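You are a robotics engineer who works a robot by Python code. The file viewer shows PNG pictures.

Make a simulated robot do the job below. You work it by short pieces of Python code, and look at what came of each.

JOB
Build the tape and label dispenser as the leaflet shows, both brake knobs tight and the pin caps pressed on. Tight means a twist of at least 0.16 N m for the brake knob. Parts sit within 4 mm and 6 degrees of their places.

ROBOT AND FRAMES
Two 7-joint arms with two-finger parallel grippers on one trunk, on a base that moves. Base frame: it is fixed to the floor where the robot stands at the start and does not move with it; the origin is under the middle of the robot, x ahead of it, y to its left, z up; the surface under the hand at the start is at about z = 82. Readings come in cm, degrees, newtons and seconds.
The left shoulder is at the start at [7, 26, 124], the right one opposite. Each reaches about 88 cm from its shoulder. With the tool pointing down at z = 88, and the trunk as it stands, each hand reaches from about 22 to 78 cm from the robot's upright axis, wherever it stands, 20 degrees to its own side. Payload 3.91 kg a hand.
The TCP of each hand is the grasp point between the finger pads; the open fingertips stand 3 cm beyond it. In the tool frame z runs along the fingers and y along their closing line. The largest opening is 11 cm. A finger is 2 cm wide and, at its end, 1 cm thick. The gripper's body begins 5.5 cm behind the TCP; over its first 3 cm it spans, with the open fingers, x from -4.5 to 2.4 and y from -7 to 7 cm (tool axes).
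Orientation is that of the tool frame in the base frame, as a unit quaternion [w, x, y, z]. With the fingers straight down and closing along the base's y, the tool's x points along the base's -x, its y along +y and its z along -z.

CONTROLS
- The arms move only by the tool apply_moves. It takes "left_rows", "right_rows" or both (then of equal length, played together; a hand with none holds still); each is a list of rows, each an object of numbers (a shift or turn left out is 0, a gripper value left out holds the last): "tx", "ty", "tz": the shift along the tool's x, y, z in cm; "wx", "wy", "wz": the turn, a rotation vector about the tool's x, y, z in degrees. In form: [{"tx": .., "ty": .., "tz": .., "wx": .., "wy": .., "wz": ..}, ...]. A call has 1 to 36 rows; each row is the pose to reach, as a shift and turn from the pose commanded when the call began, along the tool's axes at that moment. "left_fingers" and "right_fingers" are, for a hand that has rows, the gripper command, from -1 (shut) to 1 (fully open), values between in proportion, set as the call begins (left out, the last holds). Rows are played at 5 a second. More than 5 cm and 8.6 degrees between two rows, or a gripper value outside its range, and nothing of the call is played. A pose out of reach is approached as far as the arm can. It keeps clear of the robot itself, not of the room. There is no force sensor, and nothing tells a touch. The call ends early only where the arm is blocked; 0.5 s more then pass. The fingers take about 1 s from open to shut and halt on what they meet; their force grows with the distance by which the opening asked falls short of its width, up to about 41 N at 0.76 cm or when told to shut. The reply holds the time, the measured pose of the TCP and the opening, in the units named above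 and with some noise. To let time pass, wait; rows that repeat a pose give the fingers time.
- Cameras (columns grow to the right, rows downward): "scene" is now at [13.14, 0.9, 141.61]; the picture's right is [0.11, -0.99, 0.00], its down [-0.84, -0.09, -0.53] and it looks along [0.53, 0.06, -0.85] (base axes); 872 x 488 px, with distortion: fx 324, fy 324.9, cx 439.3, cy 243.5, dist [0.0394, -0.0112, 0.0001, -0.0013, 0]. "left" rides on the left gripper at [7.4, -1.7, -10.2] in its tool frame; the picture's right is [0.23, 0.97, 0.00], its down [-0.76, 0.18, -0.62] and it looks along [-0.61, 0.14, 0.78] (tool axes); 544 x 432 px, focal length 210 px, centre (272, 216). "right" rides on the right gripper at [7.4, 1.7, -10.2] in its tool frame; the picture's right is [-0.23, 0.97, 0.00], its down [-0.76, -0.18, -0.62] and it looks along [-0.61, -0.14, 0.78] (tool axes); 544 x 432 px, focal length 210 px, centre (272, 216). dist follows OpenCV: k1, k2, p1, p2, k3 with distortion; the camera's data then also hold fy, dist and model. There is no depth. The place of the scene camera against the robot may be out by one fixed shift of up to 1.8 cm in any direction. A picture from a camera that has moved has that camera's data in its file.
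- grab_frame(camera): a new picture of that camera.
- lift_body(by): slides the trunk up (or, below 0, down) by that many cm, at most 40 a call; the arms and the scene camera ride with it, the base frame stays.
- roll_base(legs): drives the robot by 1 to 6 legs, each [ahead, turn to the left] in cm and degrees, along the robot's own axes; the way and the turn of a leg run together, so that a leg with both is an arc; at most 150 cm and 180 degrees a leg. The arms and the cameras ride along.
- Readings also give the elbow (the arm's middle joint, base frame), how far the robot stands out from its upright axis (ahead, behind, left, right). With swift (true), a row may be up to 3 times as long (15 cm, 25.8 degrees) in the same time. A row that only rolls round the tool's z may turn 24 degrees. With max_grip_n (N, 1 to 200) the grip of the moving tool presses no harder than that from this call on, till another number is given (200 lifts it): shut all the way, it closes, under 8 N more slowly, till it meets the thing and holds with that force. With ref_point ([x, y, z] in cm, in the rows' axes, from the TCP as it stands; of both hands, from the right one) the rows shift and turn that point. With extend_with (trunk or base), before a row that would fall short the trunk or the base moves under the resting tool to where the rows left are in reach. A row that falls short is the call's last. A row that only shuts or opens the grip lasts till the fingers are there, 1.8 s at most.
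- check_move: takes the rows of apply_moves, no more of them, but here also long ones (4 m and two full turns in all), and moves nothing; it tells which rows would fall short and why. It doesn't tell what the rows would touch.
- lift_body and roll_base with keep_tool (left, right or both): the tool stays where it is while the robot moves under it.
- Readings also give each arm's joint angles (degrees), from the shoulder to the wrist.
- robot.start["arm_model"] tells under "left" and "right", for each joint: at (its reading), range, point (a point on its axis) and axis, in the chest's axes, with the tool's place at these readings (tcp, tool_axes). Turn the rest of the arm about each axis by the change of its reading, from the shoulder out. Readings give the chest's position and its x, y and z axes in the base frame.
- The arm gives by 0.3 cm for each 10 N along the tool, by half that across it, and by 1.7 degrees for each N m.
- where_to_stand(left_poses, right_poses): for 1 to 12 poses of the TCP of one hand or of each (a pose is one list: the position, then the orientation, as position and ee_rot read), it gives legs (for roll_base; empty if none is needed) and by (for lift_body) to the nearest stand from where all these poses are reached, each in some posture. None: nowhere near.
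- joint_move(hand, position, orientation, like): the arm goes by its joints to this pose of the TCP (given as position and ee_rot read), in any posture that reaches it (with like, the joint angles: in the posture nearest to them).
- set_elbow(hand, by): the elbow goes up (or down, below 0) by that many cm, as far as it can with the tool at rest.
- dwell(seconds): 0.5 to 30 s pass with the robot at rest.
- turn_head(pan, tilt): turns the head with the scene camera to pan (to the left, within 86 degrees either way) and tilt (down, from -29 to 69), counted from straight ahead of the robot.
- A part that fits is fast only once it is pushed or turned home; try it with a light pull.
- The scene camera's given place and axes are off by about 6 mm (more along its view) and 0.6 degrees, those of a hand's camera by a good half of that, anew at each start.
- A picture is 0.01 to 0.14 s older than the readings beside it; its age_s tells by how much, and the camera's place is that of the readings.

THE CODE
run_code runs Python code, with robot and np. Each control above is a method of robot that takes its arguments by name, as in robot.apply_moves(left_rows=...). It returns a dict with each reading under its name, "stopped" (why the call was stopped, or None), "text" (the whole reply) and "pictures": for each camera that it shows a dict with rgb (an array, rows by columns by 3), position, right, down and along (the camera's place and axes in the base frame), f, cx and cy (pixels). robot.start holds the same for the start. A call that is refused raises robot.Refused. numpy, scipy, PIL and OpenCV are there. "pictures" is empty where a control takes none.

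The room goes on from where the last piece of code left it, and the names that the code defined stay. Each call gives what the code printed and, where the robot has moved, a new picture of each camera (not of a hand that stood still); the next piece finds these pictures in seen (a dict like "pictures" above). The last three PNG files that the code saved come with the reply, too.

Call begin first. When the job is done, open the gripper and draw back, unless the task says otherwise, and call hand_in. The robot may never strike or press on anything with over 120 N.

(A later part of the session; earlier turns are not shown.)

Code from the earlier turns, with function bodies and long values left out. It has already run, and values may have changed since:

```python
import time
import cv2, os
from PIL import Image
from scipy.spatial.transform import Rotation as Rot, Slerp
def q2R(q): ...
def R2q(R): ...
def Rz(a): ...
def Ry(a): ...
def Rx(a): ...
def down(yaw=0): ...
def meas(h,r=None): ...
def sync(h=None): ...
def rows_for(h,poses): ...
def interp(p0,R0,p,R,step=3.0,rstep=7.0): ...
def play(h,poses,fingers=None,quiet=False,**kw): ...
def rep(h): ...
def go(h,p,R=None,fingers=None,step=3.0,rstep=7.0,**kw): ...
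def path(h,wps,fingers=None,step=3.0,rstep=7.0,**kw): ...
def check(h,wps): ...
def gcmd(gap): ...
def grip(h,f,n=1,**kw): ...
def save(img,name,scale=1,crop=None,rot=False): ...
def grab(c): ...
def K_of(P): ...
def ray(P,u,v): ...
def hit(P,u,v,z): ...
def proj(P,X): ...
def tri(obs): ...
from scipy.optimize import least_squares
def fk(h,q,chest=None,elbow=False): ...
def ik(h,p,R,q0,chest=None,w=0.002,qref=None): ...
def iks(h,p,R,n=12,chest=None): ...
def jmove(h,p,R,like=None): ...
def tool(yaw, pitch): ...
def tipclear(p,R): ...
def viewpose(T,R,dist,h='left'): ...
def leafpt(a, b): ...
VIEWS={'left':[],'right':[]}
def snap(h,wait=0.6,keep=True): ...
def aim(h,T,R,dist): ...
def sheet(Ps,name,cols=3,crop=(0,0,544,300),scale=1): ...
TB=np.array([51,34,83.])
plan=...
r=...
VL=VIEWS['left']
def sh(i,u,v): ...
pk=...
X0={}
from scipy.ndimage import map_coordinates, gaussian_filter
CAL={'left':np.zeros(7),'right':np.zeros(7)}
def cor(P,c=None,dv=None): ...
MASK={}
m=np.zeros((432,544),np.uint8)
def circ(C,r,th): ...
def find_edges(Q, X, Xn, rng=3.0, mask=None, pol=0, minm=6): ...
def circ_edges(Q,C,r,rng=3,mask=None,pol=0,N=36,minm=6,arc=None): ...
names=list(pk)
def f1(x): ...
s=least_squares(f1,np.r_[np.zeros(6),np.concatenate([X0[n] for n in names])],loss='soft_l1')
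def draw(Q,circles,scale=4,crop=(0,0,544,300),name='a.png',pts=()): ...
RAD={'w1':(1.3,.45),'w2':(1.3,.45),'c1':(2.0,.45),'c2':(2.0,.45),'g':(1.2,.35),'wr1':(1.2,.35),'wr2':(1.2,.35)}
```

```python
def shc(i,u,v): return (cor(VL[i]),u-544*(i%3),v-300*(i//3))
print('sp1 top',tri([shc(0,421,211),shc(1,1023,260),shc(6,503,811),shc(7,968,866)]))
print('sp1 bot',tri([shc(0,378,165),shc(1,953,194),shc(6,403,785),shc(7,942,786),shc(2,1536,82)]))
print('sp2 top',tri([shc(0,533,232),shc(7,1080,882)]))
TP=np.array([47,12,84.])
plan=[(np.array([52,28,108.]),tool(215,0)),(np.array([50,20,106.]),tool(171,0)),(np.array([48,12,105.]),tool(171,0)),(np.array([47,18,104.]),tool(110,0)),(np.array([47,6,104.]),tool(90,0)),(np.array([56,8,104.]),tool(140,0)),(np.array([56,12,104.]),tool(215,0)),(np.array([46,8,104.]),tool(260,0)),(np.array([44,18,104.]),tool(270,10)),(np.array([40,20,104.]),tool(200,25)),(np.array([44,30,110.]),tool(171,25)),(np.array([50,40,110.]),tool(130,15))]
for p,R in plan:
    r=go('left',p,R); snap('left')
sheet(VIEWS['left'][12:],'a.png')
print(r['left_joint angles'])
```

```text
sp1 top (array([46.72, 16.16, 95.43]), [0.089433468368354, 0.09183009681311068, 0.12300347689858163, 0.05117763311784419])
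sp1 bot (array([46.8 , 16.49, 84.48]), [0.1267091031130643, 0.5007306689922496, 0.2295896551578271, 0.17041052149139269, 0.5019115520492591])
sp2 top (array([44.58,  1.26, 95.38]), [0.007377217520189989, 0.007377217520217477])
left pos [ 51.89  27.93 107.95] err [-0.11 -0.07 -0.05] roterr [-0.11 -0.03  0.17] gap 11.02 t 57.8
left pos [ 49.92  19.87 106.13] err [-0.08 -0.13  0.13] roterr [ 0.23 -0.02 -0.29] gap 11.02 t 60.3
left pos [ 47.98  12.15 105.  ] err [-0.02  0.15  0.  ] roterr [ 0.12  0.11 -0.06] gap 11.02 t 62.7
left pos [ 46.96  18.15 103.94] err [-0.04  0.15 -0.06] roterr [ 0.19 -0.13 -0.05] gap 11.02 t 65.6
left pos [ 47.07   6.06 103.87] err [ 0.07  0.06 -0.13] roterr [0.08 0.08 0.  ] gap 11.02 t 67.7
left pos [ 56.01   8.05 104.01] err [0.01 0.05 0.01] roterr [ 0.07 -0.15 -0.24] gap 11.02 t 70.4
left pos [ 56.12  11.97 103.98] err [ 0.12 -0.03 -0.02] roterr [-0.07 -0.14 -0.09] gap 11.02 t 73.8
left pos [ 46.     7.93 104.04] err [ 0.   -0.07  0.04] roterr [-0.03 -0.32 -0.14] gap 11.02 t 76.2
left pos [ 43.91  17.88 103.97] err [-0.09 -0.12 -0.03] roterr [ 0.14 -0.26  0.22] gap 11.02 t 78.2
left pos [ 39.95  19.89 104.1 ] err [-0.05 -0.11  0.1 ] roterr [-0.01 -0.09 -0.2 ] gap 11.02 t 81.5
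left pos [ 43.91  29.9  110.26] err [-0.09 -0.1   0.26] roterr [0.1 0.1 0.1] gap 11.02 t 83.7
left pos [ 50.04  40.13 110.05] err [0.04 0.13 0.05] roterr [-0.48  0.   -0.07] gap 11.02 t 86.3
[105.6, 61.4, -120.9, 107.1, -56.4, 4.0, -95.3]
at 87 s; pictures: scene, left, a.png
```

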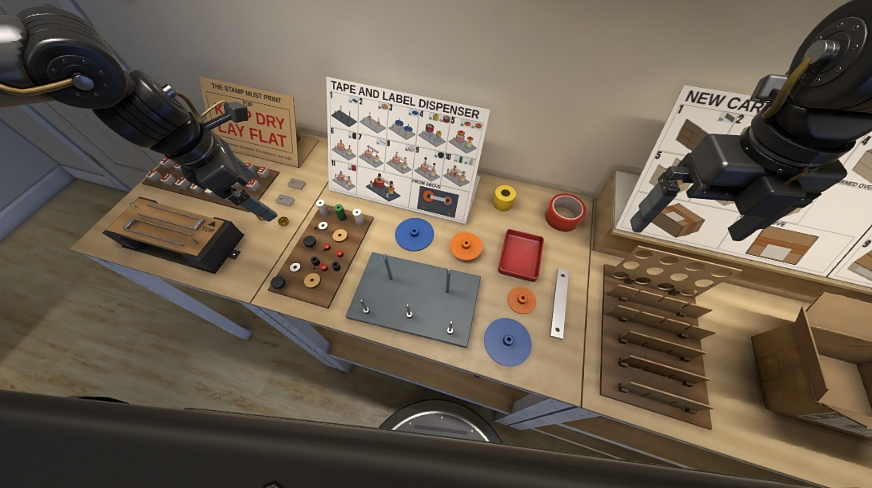

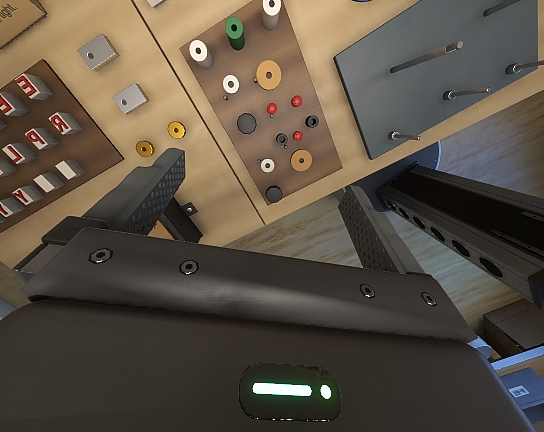

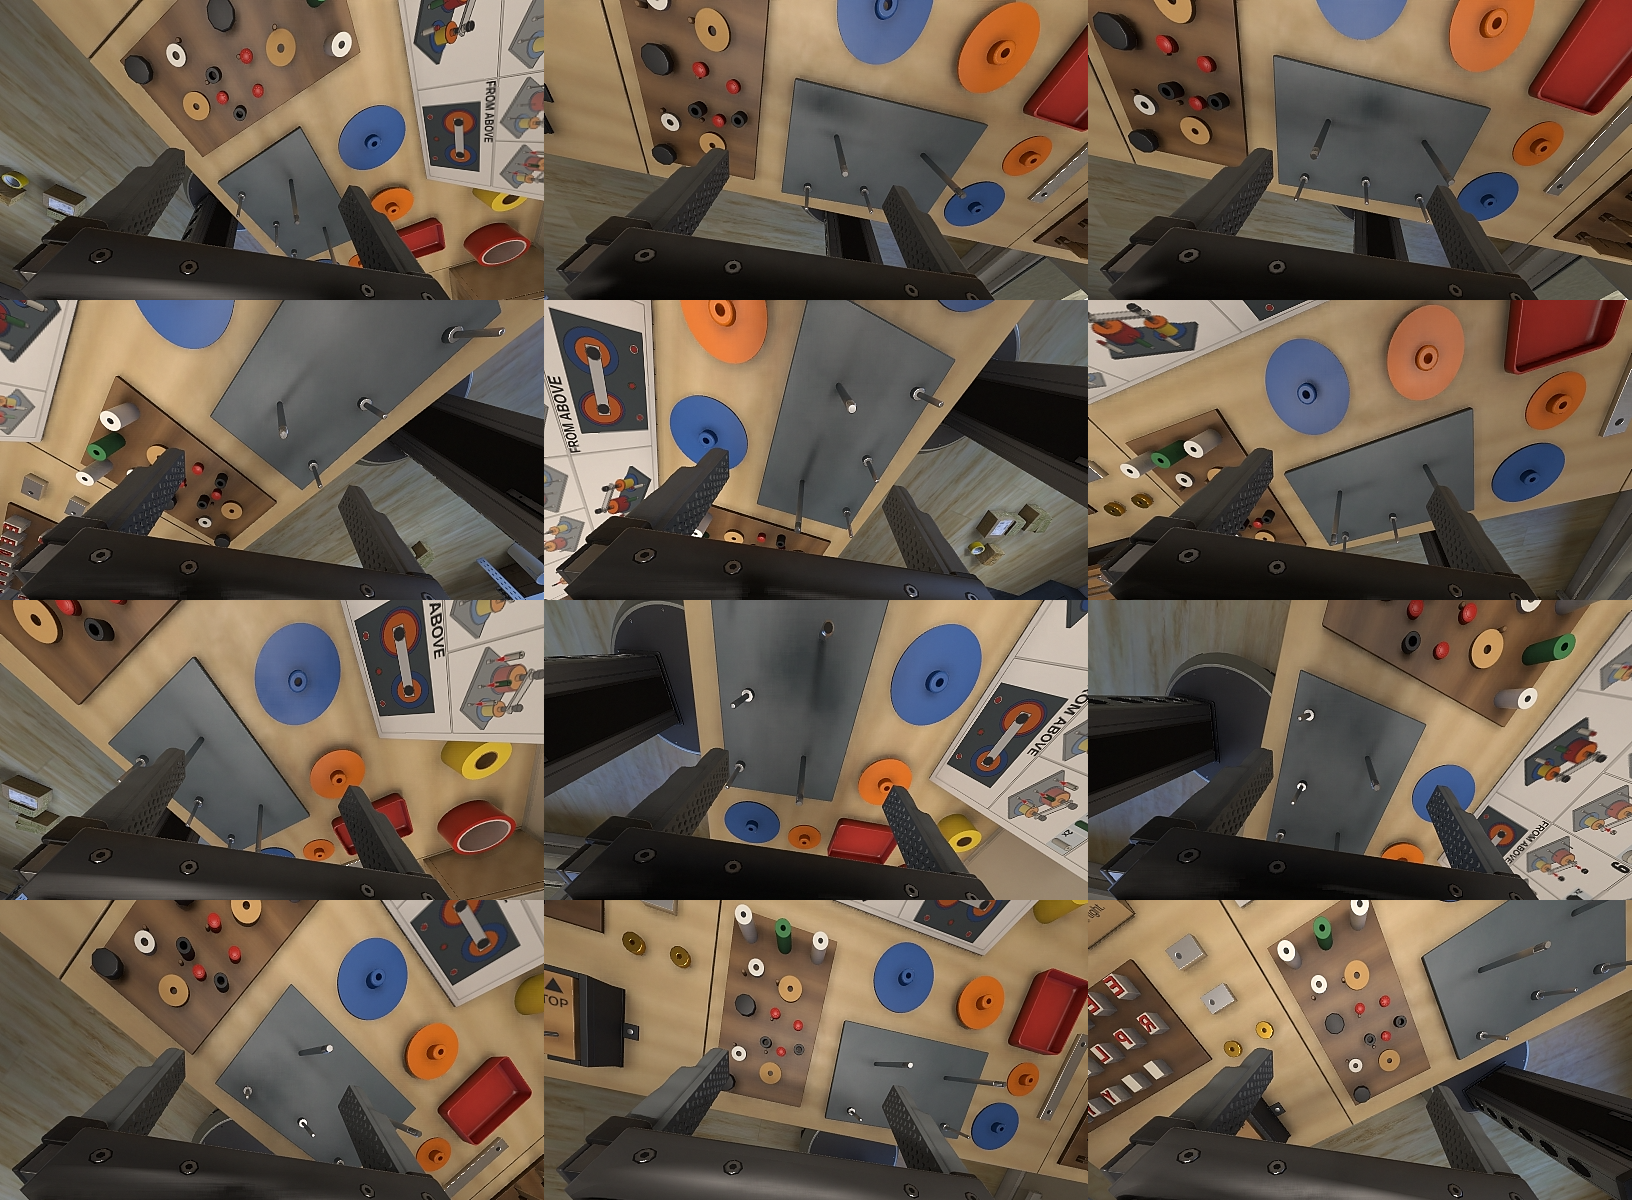

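```python
plan=[([42,-16,108],tool(180,0)),([38,-12,100],tool(180,0)),([42,-14,101],tool(130,0)),([44,-14,102],tool(90,0)),([46,-10,104],tool(230,0)),([46,2,104],tool(270,0)),([47,4,104],tool(185,0)),([47,8,104],tool(120,0)),([48,14,106],tool(185,15)),([56,0,104],tool(230,10)),([58,-8,103],tool(180,20)),([66,-18,104],tool(180,15)),([64,-18,104],tool(120,10)),([62,-16,104],tool(240,10)),([46,-18,110],tool(180,20))]
for p,R in plan:
    r=go('right',np.array(p,float),R); snap('right')
sheet(VIEWS['right'],'a.png')
print(r['right_joint angles'])
```

```text
right pos [ 41.94 -15.98 107.91] err [-0.06  0.02 -0.09] roterr [-0.11  0.    0.  ] gap 10.98 t 88.9
right pos [ 37.97 -11.99 100.08] err [-0.03  0.01  0.08] roterr [-0.11  0.    0.11] gap 10.98 t 90.7
right pos [ 42.   -13.98 101.01] err [0.   0.02 0.01] roterr [-0.06  0.15 -0.05] gap 10.98 t 93.4
right pos [ 44.1  -13.92 102.01] err [0.1  0.08 0.01] roterr [ 0.16  0.32 -0.16] gap 10.98 t 95.6
right pos [ 46.12  -9.94 103.95] err [ 0.12  0.06 -0.05] roterr [-0.25  0.26  0.05] gap 10.98 t 100.8
right pos [ 46.05   2.1  103.99] err [ 0.05  0.1  -0.01] roterr [-0.08  0.08 -0.08] gap 10.98 t 103.1
right pos [ 47.12   4.   103.96] err [ 0.12  0.   -0.04] roterr [ 0.11  0.   -0.19] gap 10.98 t 106.7
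right pos [ 46.98   8.01 104.15] err [-0.02  0.01  0.15] roterr [-0.1   0.06 -0.16] gap 10.98 t 109.7
right pos [ 48.15  14.03 106.  ] err [0.15 0.03 0.  ] roterr [-0.07  0.16 -0.15] gap 10.98 t 113.0
right pos [ 56.03  -0.01 103.91] err [ 0.03 -0.01 -0.09] roterr [0.05 0.14 0.37] gap 10.98 t 115.4
right pos [ 57.99  -8.03 103.04] err [-0.01 -0.03  0.04] roterr [-0.07 -0.15 -0.25] gap 10.98 t 118.0
right pos [ 66.18 -17.94 103.98] err [ 0.18  0.06 -0.02] roterr [-0.11  0.05 -0.01] gap 10.98 t 120.3
right pos [ 63.89 -17.97 103.96] err [-0.11  0.03 -0.04] roterr [ 0.06  0.15 -0.24] gap 10.98 t 123.0
right pos [ 62.14 -15.97 103.99] err [ 0.14  0.03 -0.01] roterr [-0.07 -0.25  0.11] gap 10.98 t 127.7
right pos [ 46.03 -18.01 109.94] err [ 0.03 -0.01 -0.06] roterr [ 0.   -0.28  0.  ] gap 10.98 t 130.7
[102.2, 22.7, -118.4, 129.1, -69.2, -25.3, 13.6]
at 131 s; pictures: scene, right, a.png
```

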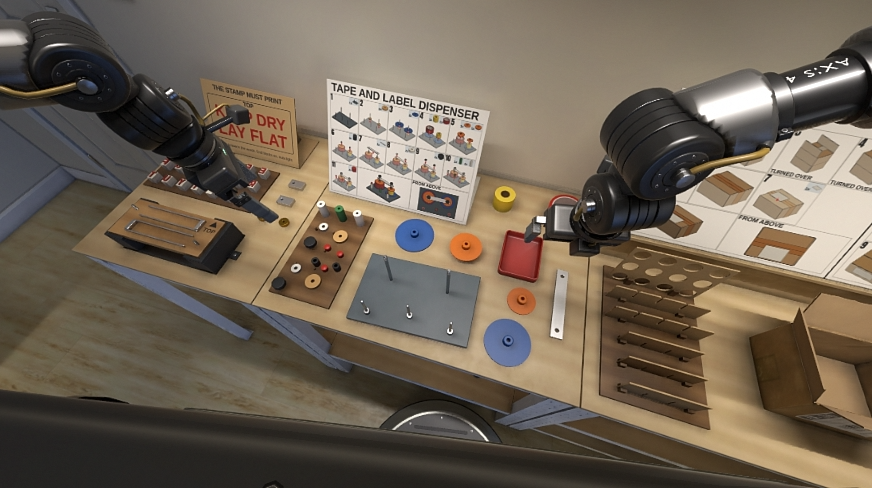

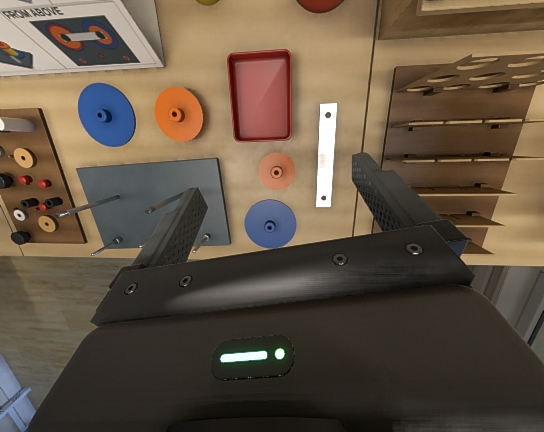

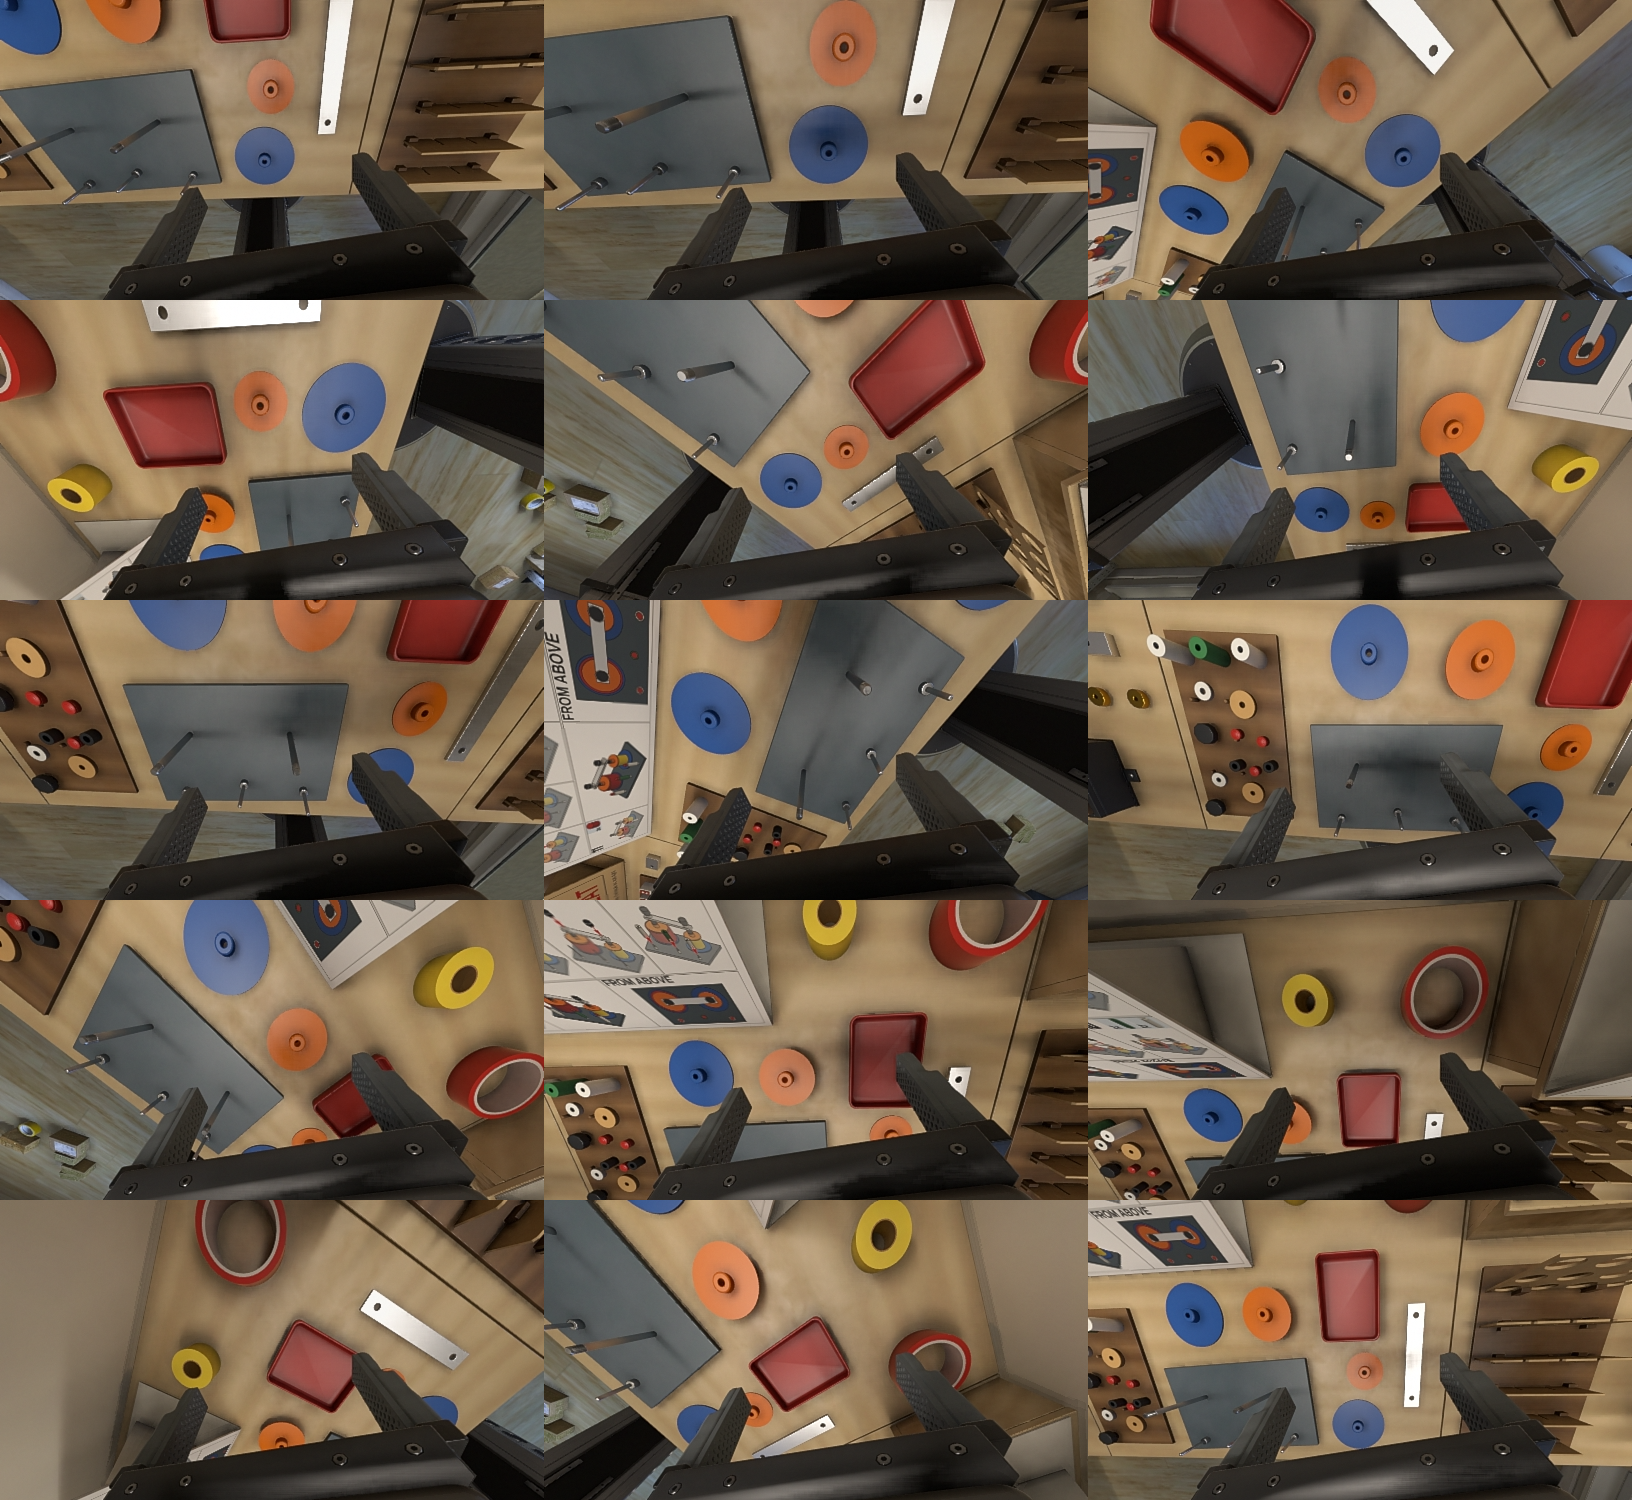

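```python
VR=VIEWS['right']
def L(i,u,v): return ('left',i,u-544*(i%3),v-300*(i//3))
def L2(i,u,v): return ('left',i+12,u-544*(i%3),v-300*(i//3))
def Rr(i,u,v): return ('right',i,u-544*(i%3),v-300*(i//3))
OB={n:[L(*a) for a in o] for n,o in pk.items()}
OB['w1']+=[L2(10,756,967),L2(11,1318,984),Rr(8,1202,691)]
OB['w2']+=[L2(0,176,55),L2(1,670,122),L2(2,1144,104),L2(3,204,522),L2(9,145,941),L2(10,738,1054),L2(11,1355,1065),Rr(8,1218,780),Rr(6,36,752)]
OB['c1']+=[L2(0,281,47),L2(1,712,30),L2(8,1488,649),L2(9,246,906),L2(10,790,989),L2(11,1357,975),Rr(8,1243,705),Rr(6,26,658)]
OB['c2']+=[L2(0,196,106),L2(2,1194,131),L2(3,231,511),L2(6,36,620),L2(9,173,990),L2(10,770,1073),L2(11,1389,1060),Rr(8,1252,792),Rr(6,82,767)]
OB['g']+=[L2(3,98,453),L2(8,1564,647),L2(10,783,928),L2(11,1322,927),Rr(8,1198,647)]
OB['wr2']+=[L2(0,341,44),L2(3,111,421),L2(5,1193,449),L2(8,1527,698),L2(10,821,941),Rr(8,1240,650)]
OB['wr1']+=[L2(3,85,479),L2(10,743,913),L2(11,1286,950),Rr(8,1156,645)]
OB['b1']=[L(0,465,41),L2(0,374,143),L2(4,706,440),L2(5,1306,394),L2(6,297,683),L2(7,938,683),L2(9,377,979),L2(10,908,976),Rr(7,709,718),Rr(8,1368,653),Rr(9,224,943),Rr(10,698,1076),Rr(11,1209,1118),Rr(14,1191,1316)]
OB['b2']=[L2(1,977,208),L2(2,1491,203),L2(5,1531,478),Rr(0,264,160),Rr(1,828,152),Rr(2,1403,157),Rr(3,345,415),Rr(4,790,485),Rr(14,1357,1426)]
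OB['oL']=[L2(1,1005,53),L2(2,1497,23),L2(4,720,309),L2(5,1427,358),L2(6,339,780),L2(9,441,1052),L2(10,987,1001),Rr(2,1211,157),Rr(5,1454,430),Rr(8,1485,659),Rr(9,297,1042),Rr(10,785,1079),Rr(13,721,1282),Rr(14,1263,1315)]
OB['oS']=[L2(1,1032,160),L2(2,1543,146),L2(5,1561,405),Rr(0,270,89),Rr(1,843,47),Rr(2,1346,94),Rr(3,260,406),Rr(4,846,451),Rr(6,424,713),Rr(8,1573,749),Rr(14,1364,1372)]
OB['Y']=[L2(6,486,761),Rr(3,71,496),Rr(5,1574,475),Rr(9,464,979),Rr(10,830,912),Rr(11,1305,1000),Rr(12,192,1370),Rr(13,884,1236)]
OB['Rd']=[L2(6,485,833),Rr(9,505,1089),Rr(11,1446,990),Rr(12,241,1226)]
OB['h1']=[Rr(0,327,122),Rr(1,917,98),Rr(3,303,304),Rr(4,852,502),Rr(12,451,1357),Rr(14,1412,1397)]
OB['h2']=[Rr(2,1433,50),Rr(3,163,313),Rr(4,929,451),Rr(10,958,1079),Rr(12,377,1306),Rr(14,1416,1315)]
OB['h1']=[o for o in OB['h1']]
names=list(OB)
for n in names:
    X,e=tri([(cor(VIEWS[h][i]),u,v) for h,i,u,v in OB[n]]); X0[n]=X
    if max(e)>0.7: print(n,X,np.round(e,1))
def f1(x):
    c={'left':np.r_[x[:6],0],'right':np.r_[x[6:12],0]}; res=[]
    Qs={(h,i):cor(P,c[h]) for h in VIEWS for i,P in enumerate(VIEWS[h])}
    for k,n in enumerate(names):
        for h,i,u,v in OB[n]: res+=list(proj(Qs[h,i],x[12+3*k:15+3*k])[0]-[u,v])
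    return np.r_[res,x[:12]/0.5]
s=least_squares(f1,np.r_[CAL['left'][:6],np.zeros(6),np.concatenate([X0[n] for n in names])],loss='cauchy')
print(s.x[:12],np.median(np.abs(s.fun))); CAL['left'][:6]=s.x[:6];CAL['right'][:6]=s.x[6:12]
for k,n in enumerate(names): X0[n]=s.x[12+3*k:15+3*k]; print(n,X0[n])
```

```text
Rd [ 71.98 -28.79  86.34] [0.7 0.6 0.4 0.4]
h2 [ 50.64 -25.12  87.2 ] [10.9  0.7  2.5  3.4  3.8  1.9]
[-0.32  0.07  0.27  0.19  0.01  0.69 -0.12  0.   -0.36 -0.12  0.22 -0.45] 0.4321854448854481
w1 [60.41 37.51 83.47]
w2 [47.28 40.66 83.46]
c1 [57.89 32.14 83.33]
c2 [44.23 35.37 83.54]
k1 [54.67 39.17 84.31]
k2 [42.38 43.06 83.84]
r1 [53.96 34.52 83.47]
r2 [52.4  30.7  83.64]
r3 [47.99 33.52 83.73]
s1 [49.28 35.97 84.52]
s2 [48.4  30.46 84.15]
g [63.93 33.11 87.48]
wr1 [64.96 38.33 87.5 ]
wr2 [62.94 27.96 87.48]
b1 [61.26 12.53 83.51]
b2 [ 34.74 -12.84  83.3 ]
oL [58.11 -1.77 85.02]
oS [ 45.14 -16.31  83.26]
Y [ 74.93 -11.59  86.74]
Rd [ 72.36 -28.77  86.05]
h1 [ 38.5  -24.23  82.45]
h2 [ 52.71 -26.81  82.51]
at 131 s; pictures: none, as the robot has not moved
```

```python
from scipy.sparse import lil_matrix
# circles: name -> [owner, z, r]
CI={}
def addc(n,own,z,r,pol=0): CI[n]=dict(own=own,z=z,r=r,pol=pol)
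for n in('w1','w2'): addc(n+'o',n,X0[n][2],1.2,-1)
for n in('c1','c2'): addc(n+'o',n,X0[n][2],2.0,-1)
for n in('wr1','wr2'): addc(n+'o',n,87.5,1.1,-1)
for n in('b1','b2'): addc(n+'o',n,82.2,5.0,0)
addc('oLo','oL',83.9,3.9,0); addc('oSo','oS',82.2,3.2,0); addc('Yo','Y',86.7,2.7,0); addc('Rdo','Rd',86.4,4.6,0)
allc=lambda:[((*X0[c['own']][:2],c['z']),c['r']) for c in CI.values()]
a=draw(cor(VL[21]),allc(),2.5,name='a.png'); a=draw(cor(VR[9]),allc(),2.5,name='b.png'); a=draw(cor(VR[1]),allc(),2.5,name='c.png')
```

```text
at 131 s; pictures: a.png, b.png, c.png
```

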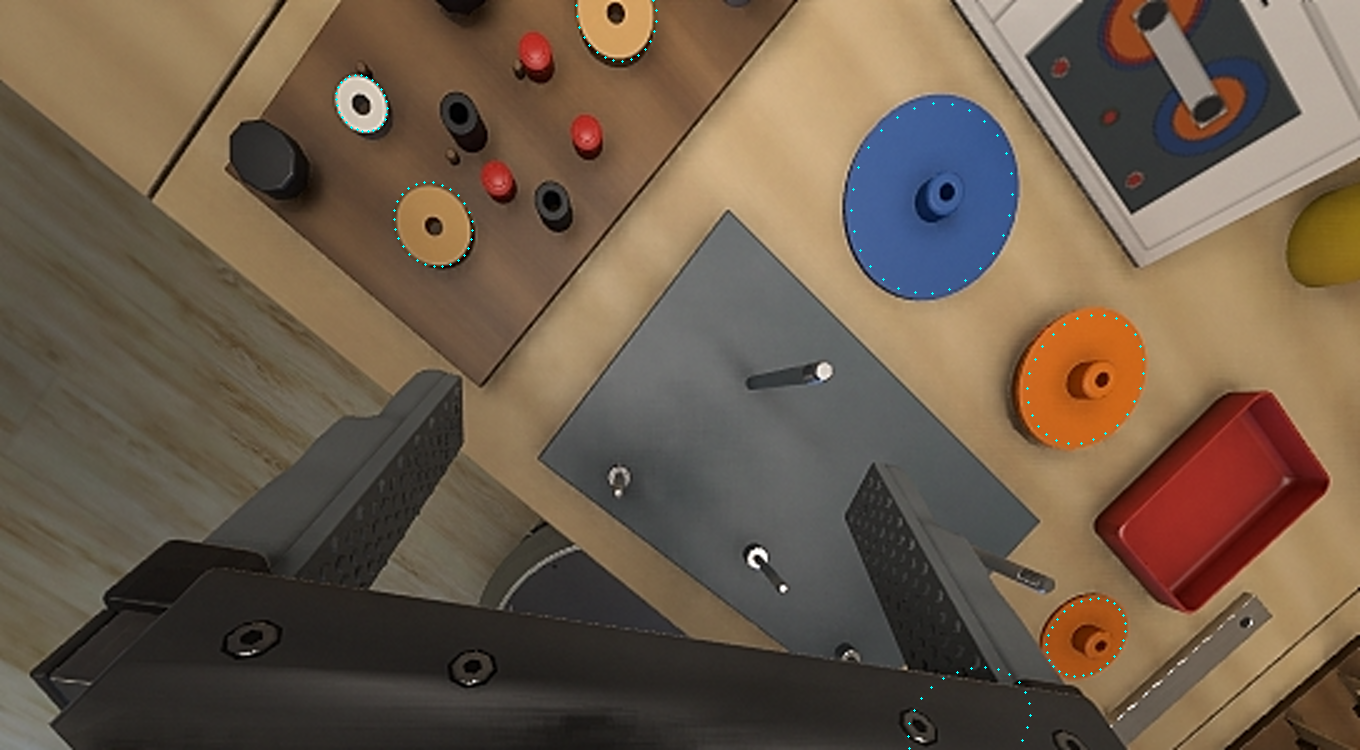

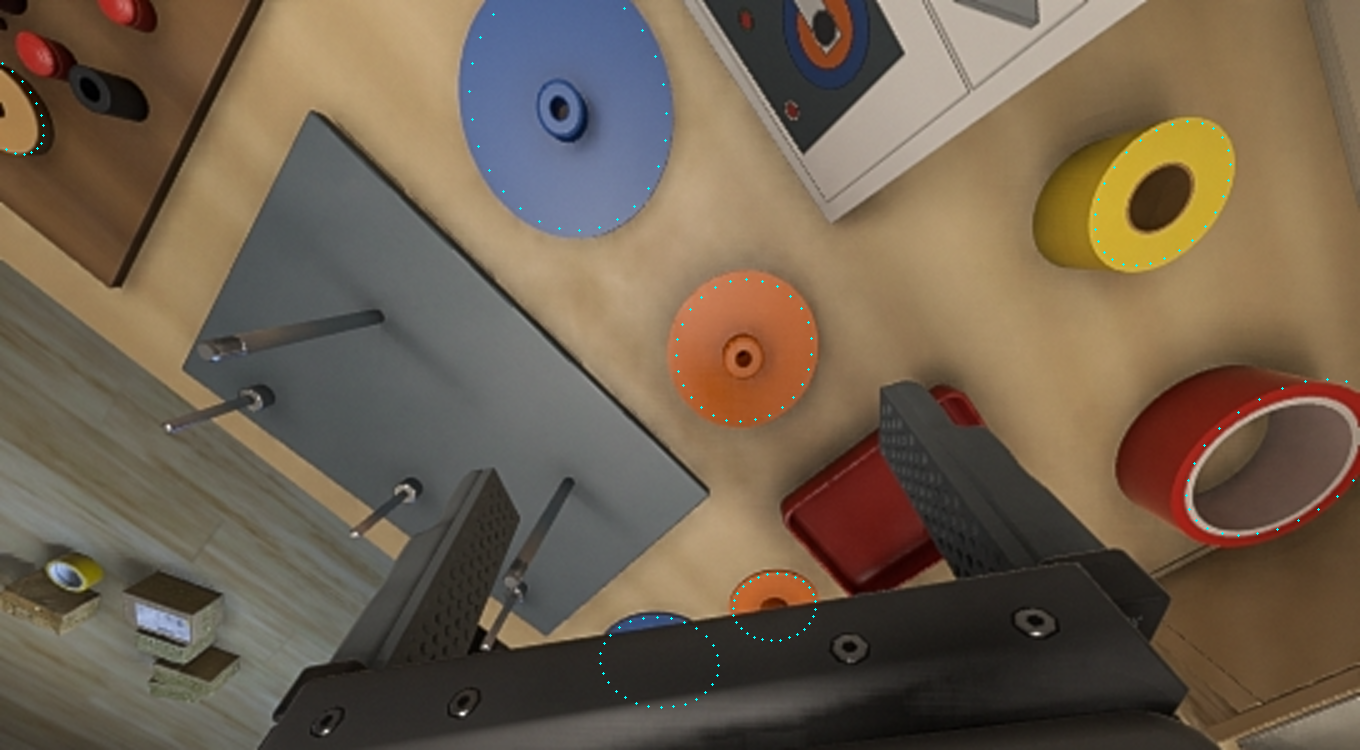

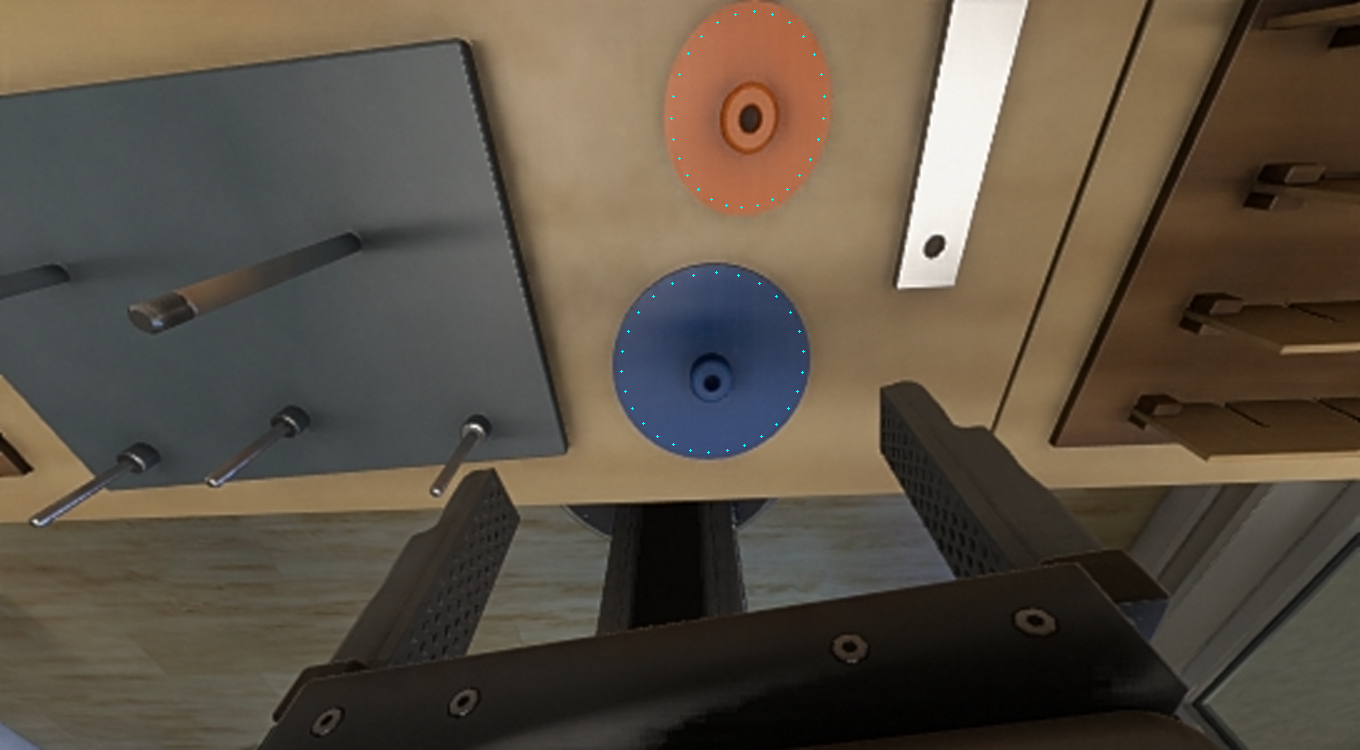

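```python
for n in('b1o','b2o'): CI[n]['r']=5.35
CI['oLo']['r']=4.3; CI['oSo']['r']=3.5; CI['Yo']['r']=2.9; CI['Rdo']['r']=5.0
del CI['Rdo']; del CI['Yo']
def gn(fun,x0,groups=None,it=6,scale=0.5,nrob=None):
    x=x0.copy()
    for k in range(it):
        r=fun(x); J=np.zeros((len(r),len(x)))
        for j in range(len(x)):
            d=np.zeros(len(x)); d[j]=1e-4; J[:,j]=(fun(x+d)-r)/1e-4
        w=np.ones(len(r)); m=len(r) if nrob is None else nrob
        w[:m]=1/(1+(r[:m]/scale)**2)
        H=J.T@(J*w[:,None]); x=x-np.linalg.solve(H+1e-6*np.eye(len(x)),J.T@(w*r))
    return x,fun(x),np.linalg.inv(H+1e-6*np.eye(len(x)))
ALLV=[P for h in VIEWS for P in VIEWS[h]]
def ba(rng,sp=0.06,sr=0.12,sf=0.3,it=3):
    cn=list(CI); E=[]
    for vi,P in enumerate(ALLV):
        Q=cor(P)
        for k,n in enumerate(cn):
            c=CI[n]; e=circ_edges(Q,(*X0[c['own']][:2],c['z']),c['r'],rng,MASK[P['hand']],c['pol'],N=32,minm=10)
            if len(e)>=12: E.append(np.c_[np.full(len(e),vi),np.full(len(e),k),e])
    E=np.vstack(E); vi=E[:,0].astype(int); ci=E[:,1].astype(int); th=E[:,2]
    A0=[];p0=[];hi=[]
    for P in ALLV:
        A=np.stack([P['right'],P['down'],P['along']],1); U,_,Vt=np.linalg.svd(A); A0.append(U@Vt); p0.append(P['position']); hi.append(P['hand']=='right')
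    A0=np.array(A0);p0=np.array(p0);hi=np.array(hi,int); nv=len(ALLV); nc=len(cn)
    def fun(x):
        c=x[:14].reshape(2,7)[hi]; C=x[14:14+4*nc].reshape(nc,4); dv=x[14+4*nc:].reshape(nv,6)
        pos=p0+np.einsum('vij,vj->vi',A0,c[:,3:6])+dv[:,3:]
        A=Rot.from_rotvec(dv[:,:3],degrees=True).as_matrix()@A0@Rot.from_rotvec(c[:,:3],degrees=True).as_matrix()
        X=C[ci,:3]+C[ci,3:4]*np.stack([np.cos(th),np.sin(th),0*th],1)
        Y=np.einsum('nij,ni->nj',A[vi],X-pos[vi]); f=(209.5+c[:,6])[vi]
        r=(Y[:,0]/Y[:,2]*f+271.5-E[:,3])*E[:,5]+(Y[:,1]/Y[:,2]*f+215.5-E[:,4])*E[:,6]
        s0=0.5
        return np.r_[r,(x[:14]/np.tile([.5,.5,.5,.5,.5,.7,sf],2))*s0,(dv/np.array([sr]*3+[sp]*3)).ravel()*s0]
    x0=np.r_[CAL['left'],CAL['right'],np.array([[*X0[CI[n]['own']][:2],CI[n]['z'],CI[n]['r']] for n in cn]).ravel(),np.concatenate([P.get('dv',np.zeros(6)) for P in ALLV])]
    x,r,Cv=gn(fun,x0,it=it,scale=max(0.4,rng/4),nrob=len(E))
    CAL['left'][:]=x[:7];CAL['right'][:]=x[7:14]
    for k,n in enumerate(cn):
        c=x[14+4*k:18+4*k]; X0[CI[n]['own']][:2]=c[:2]; CI[n]['z']=c[2]; CI[n]['r']=c[3]
    dv=x[14+4*nc:].reshape(nv,6)
    for P,d in zip(ALLV,dv): P['dv']=d.copy()
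    print(len(E),'med',np.median(np.abs(r[:len(E)])).round(3),'cal',x[:7],x[7:14],'dv rms',np.sqrt((dv**2).mean(0)).round(3).tolist())
    return np.sqrt(np.diag(Cv))*0.5,dv
t=time.time()
for rng in(4,3,2,1.5): sd,dv=ba(rng)
print(time.time()-t); print('sd',sd[:14])
for n,c in CI.items(): print(n,X0[c['own']][:2],round(c['z'],2),round(c['r'],3))
```

```text
5882 med 0.119 cal [-0.33  0.06  0.22  0.22  0.06  0.54  0.35] [-0.18 -0.01 -0.31 -0.11  0.14 -0.44 -0.05] dv rms [0.068, 0.071, 0.051, 0.05, 0.05, 0.051]
5916 med 0.116 cal [-0.32  0.06  0.24  0.22  0.07  0.54  0.35] [-0.16  0.02 -0.29 -0.13  0.16 -0.44 -0.05] dv rms [0.069, 0.069, 0.046, 0.05, 0.049, 0.051]
5918 med 0.115 cal [-0.33  0.08  0.25  0.22  0.07  0.53  0.33] [-0.17  0.03 -0.28 -0.14  0.17 -0.46 -0.04] dv rms [0.067, 0.064, 0.045, 0.048, 0.048, 0.049]
5928 med 0.114 cal [-0.33  0.09  0.25  0.21  0.08  0.53  0.3 ] [-0.17  0.04 -0.28 -0.15  0.18 -0.47 -0.03] dv rms [0.066, 0.063, 0.044, 0.046, 0.047, 0.047]
10.2848539352417
sd [0.04 0.04 0.05 0.02 0.05 0.06 0.16 0.06 0.05 0.05 0.04 0.05 0.07 0.22]
w1o [60.42 37.5 ] 83.59 1.201
w2o [47.28 40.66] 83.6 1.203
c1o [57.85 32.15] 83.59 1.886
c2o [44.23 35.37] 83.58 1.893
wr1o [64.96 38.36] 87.6 1.099
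wr2o [63.01 27.95] 87.6 1.1
b1o [61.34 12.56] 82.25 5.437
b2o [ 34.72 -12.82] 82.1 5.472
oLo [58.15 -1.73] 83.83 4.298
oSo [ 45.13 -16.35] 82.08 3.532
at 131 s; pictures: none, as the robot has not moved
```

```python
def camA(Q): return np.stack([Q['right'],Q['down'],Q['along']],1)
MOUNT={}
for h in VIEWS:
    Vs=VIEWS[h]
    for src in('cmd','meas'):
        for nm,fn in(('raw',lambda P:cor(P,dv=np.zeros(6))),('ba',cor)):
            ts=np.array([P[src][1].T@(fn(P)['position']-P[src][0]) for P in Vs])
            Rs=Rot.from_matrix([P[src][1].T@camA(fn(P)) for P in Vs]); Rm=Rs.mean()
            # error at the TCP, base axes
            e=np.array([fn(P)['position']-camA(fn(P))@Rm.as_matrix().T@ts.mean(0)-P[src][0] for P in Vs])
            er=np.array([Rot.from_matrix(camA(fn(P))@Rm.as_matrix().T@P[src][1].T).as_rotvec(degrees=True) for P in Vs])
            print(h,src,nm,ts.mean(0).round(3).tolist(),'tcp err mean',e.mean(0),'sd',e.std(0).round(3).tolist(),'rot',er.mean(0),er.std(0))
            if src=='cmd' and nm=='ba': MOUNT[h]=(ts.mean(0),Rm.as_matrix()); EE=e
    print(np.c_[EE,[P['meas'][0]-P['cmd'][0] for P in Vs]])
```

```text
left cmd raw [7.103, -1.443, -9.851] tcp err mean [ 0.05 -0.01 -0.  ] sd [0.069, 0.092, 0.075] rot [ 0.02 -0.02 -0.01] [0.12 0.12 0.12]
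left cmd ba [7.103, -1.443, -9.85] tcp err mean [ 0.05 -0.01 -0.  ] sd [0.036, 0.071, 0.048] rot [ 0.03 -0.04 -0.01] [0.15 0.12 0.12]
left meas raw [7.119, -1.451, -9.834] tcp err mean [ 0.02 -0.    0.01] sd [0.093, 0.101, 0.093] rot [-0.03  0.01  0.  ] [0.07 0.07 0.08]
left meas ba [7.119, -1.451, -9.834] tcp err mean [0.03 0.   0.  ] sd [0.07, 0.07, 0.064] rot [-0.02 -0.01  0.  ] [0.07 0.07 0.07]
[[ 0.05 -0.06  0.03  0.01 -0.12 -0.02]
 [ 0.06 -0.08  0.07  0.14  0.05  0.02]
 [ 0.    0.01 -0.03  0.02 -0.02 -0.02]
 [ 0.07  0.06 -0.06  0.06  0.01 -0.07]
 [ 0.12  0.02  0.02  0.02 -0.02  0.07]
 [ 0.09  0.06  0.04  0.13  0.05  0.11]
 [ 0.07  0.03 -0.05 -0.15 -0.05 -0.02]
 [-0.01 -0.02  0.    0.04 -0.02 -0.01]
 [ 0.08 -0.1   0.01  0.05 -0.15 -0.02]
 [ 0.07  0.01 -0.01  0.09  0.16 -0.05]
 [ 0.05 -0.07  0.04  0.08 -0.11  0.09]
 [ 0.06 -0.01 -0.05  0.04  0.07 -0.01]
 [ 0.02 -0.1   0.04 -0.12 -0.08 -0.03]
 [ 0.01 -0.14  0.03 -0.03 -0.15  0.1 ]
 [ 0.01  0.12 -0.08 -0.02  0.15  0.  ]
 [ 0.05  0.04 -0.05 -0.06  0.17 -0.05]
 [ 0.12 -0.01  0.    0.07  0.04 -0.13]
 [ 0.02  0.01 -0.07  0.03  0.04 -0.02]
 [ 0.07  0.07 -0.01  0.09 -0.02 -0.07]
 [ 0.01 -0.    0.07  0.02 -0.05  0.01]
 [ 0.1  -0.11 -0.04 -0.07 -0.13 -0.04]
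 [ 0.   -0.08  0.01 -0.03 -0.15  0.1 ]
 [ 0.02  0.06  0.1  -0.08 -0.06  0.23]
 [ 0.09  0.12 -0.06  0.04  0.12  0.02]]
right cmd raw [7.675, 1.596, -10.508] tcp err mean [0.06 0.03 0.  ] sd [0.094, 0.114, 0.061] rot [0.02 0.03 0.  ] [0.09 0.12 0.14]
right cmd ba [7.675, 1.595, -10.508] tcp err mean [0.06 0.03 0.  ] sd [0.053, 0.07, 0.052] rot [0.02 0.03 0.  ] [0.09 0.14 0.14]
right meas raw [7.637, 1.595, -10.536] tcp err mean [ 0.04 -0.   -0.  ] sd [0.092, 0.103, 0.06] rot [ 0.04 -0.02  0.01] [0.05 0.09 0.1 ]
right meas ba [7.637, 1.595, -10.536] tcp err mean [ 0.04 -0.01  0.  ] sd [0.069, 0.063, 0.046] rot [ 0.04 -0.01  0.  ] [0.09 0.09 0.11]
[[-0.05 -0.01 -0.04 -0.06  0.01 -0.09]
 [ 0.03  0.05  0.07 -0.02  0.01  0.1 ]
 [ 0.02  0.03  0.04  0.03  0.    0.03]
 [ 0.07  0.07  0.1   0.1   0.07  0.  ]
 [ 0.18 -0.    0.02  0.13  0.03 -0.07]
 [ 0.08  0.02 -0.05  0.05  0.11 -0.06]
 [ 0.08 -0.   -0.01  0.12 -0.01 -0.05]
 [-0.01  0.18  0.07 -0.04 -0.01  0.14]
 [ 0.04  0.01 -0.04  0.14  0.04 -0.03]
 [ 0.03 -0.08 -0.08  0.02  0.03 -0.09]
 [ 0.09  0.04  0.02  0.    0.02  0.02]
 [ 0.07  0.09  0.04  0.17  0.05 -0.04]
 [ 0.08  0.12 -0.02 -0.12  0.03 -0.07]
 [ 0.13 -0.12 -0.02  0.12  0.05 -0.03]
 [ 0.03 -0.   -0.07  0.05 -0.02 -0.06]]
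at 131 s; pictures: none, as the robot has not moved
```

```python
def T3(obs):
    X,e=tri([(cor(VIEWS[h][i]),u,v) for h,i,u,v in obs]); return X,np.round(e,2)
G={'S1':[L2(1,845,173),L2(2,1314,156),L2(3,284,435),L2(9,329,1048),L2(10,910,1065),L2(11,1549,944),Rr(6,155,770),L2(7,828,629)],
'S2':[L2(4,852,408),Rr(1,602,126),Rr(4,682,375),Rr(5,1349,457),Rr(7,866,690),Rr(6,295,772),Rr(0,115,151)],
'P1':[L2(2,1296,200),L2(3,319,487),L2(4,851,532),L2(11,1508,1039),Rr(1,559,208),Rr(9,67,1071)],
'P2':[L2(2,1367,204),L2(3,384,416),L2(4,877,478),L2(7,733,707),L2(9,313,1135),Rr(1,629,193),Rr(9,142,1114),Rr(4,602,377),Rr(5,1260,370)],
'P3':[L2(4,940,404),Rr(1,718,197),Rr(4,695,456),Rr(7,950,698),Rr(5,1279,470),Rr(9,194,1159)],
'plBL':[L2(1,796,80),L2(2,1274,57),L2(9,291,985),Rr(6,124,685),Rr(9,126,945)],
'plBR':[L2(1,987,125),L2(2,1490,108),L2(9,415,1109),Rr(6,348,684),Rr(9,283,1097),Rr(1,729,17)],
'plFL':[L2(9,216,1083),L2(11,1459,1059),Rr(9,74,1047)],
'bdFR':[L2(9,193,1053),L2(3,275,502),L(3,387,441),L(4,932,374)],
}
for n,o in G.items(): X,e=T3(o); X0[n]=X; print(n,X,e)
save(VR[1],'a.png',6,(0,80,230,220)); save(VL[7],'b.png',6,(380,160,544,295))
```

```text
S1 [46.74 16.18 95.3 ] [0.05 0.05 0.13 0.04 0.02 0.14 0.22 0.01]
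S2 [44.77  2.02 95.17] [0.05 0.08 0.08 0.13 0.06 0.09 0.17]
P1 [37.7  20.23 90.03] [0.08 0.28 0.46 0.23 0.1  0.1 ]
P2 [37.85 10.11 90.18] [0.14 0.1  0.26 0.09 0.05 0.08 0.09 0.15 0.2 ]
P3 [35.15  0.42 90.35] [0.06 0.06 0.17 0.16 0.14 0.04]
plBL [53.67 22.46 83.14] [0.07 0.12 0.03 0.04 0.1 ]
plBR [49.84 -6.01 83.08] [0.   0.06 0.14 0.06 0.06 0.05]
plFL [36.17 24.89 83.05] [0.06 0.04 0.03]
bdFR [38.28 29.88 82.87] [0.14 0.07 0.06 0.12]
at 131 s; pictures: a.png, b.png
```

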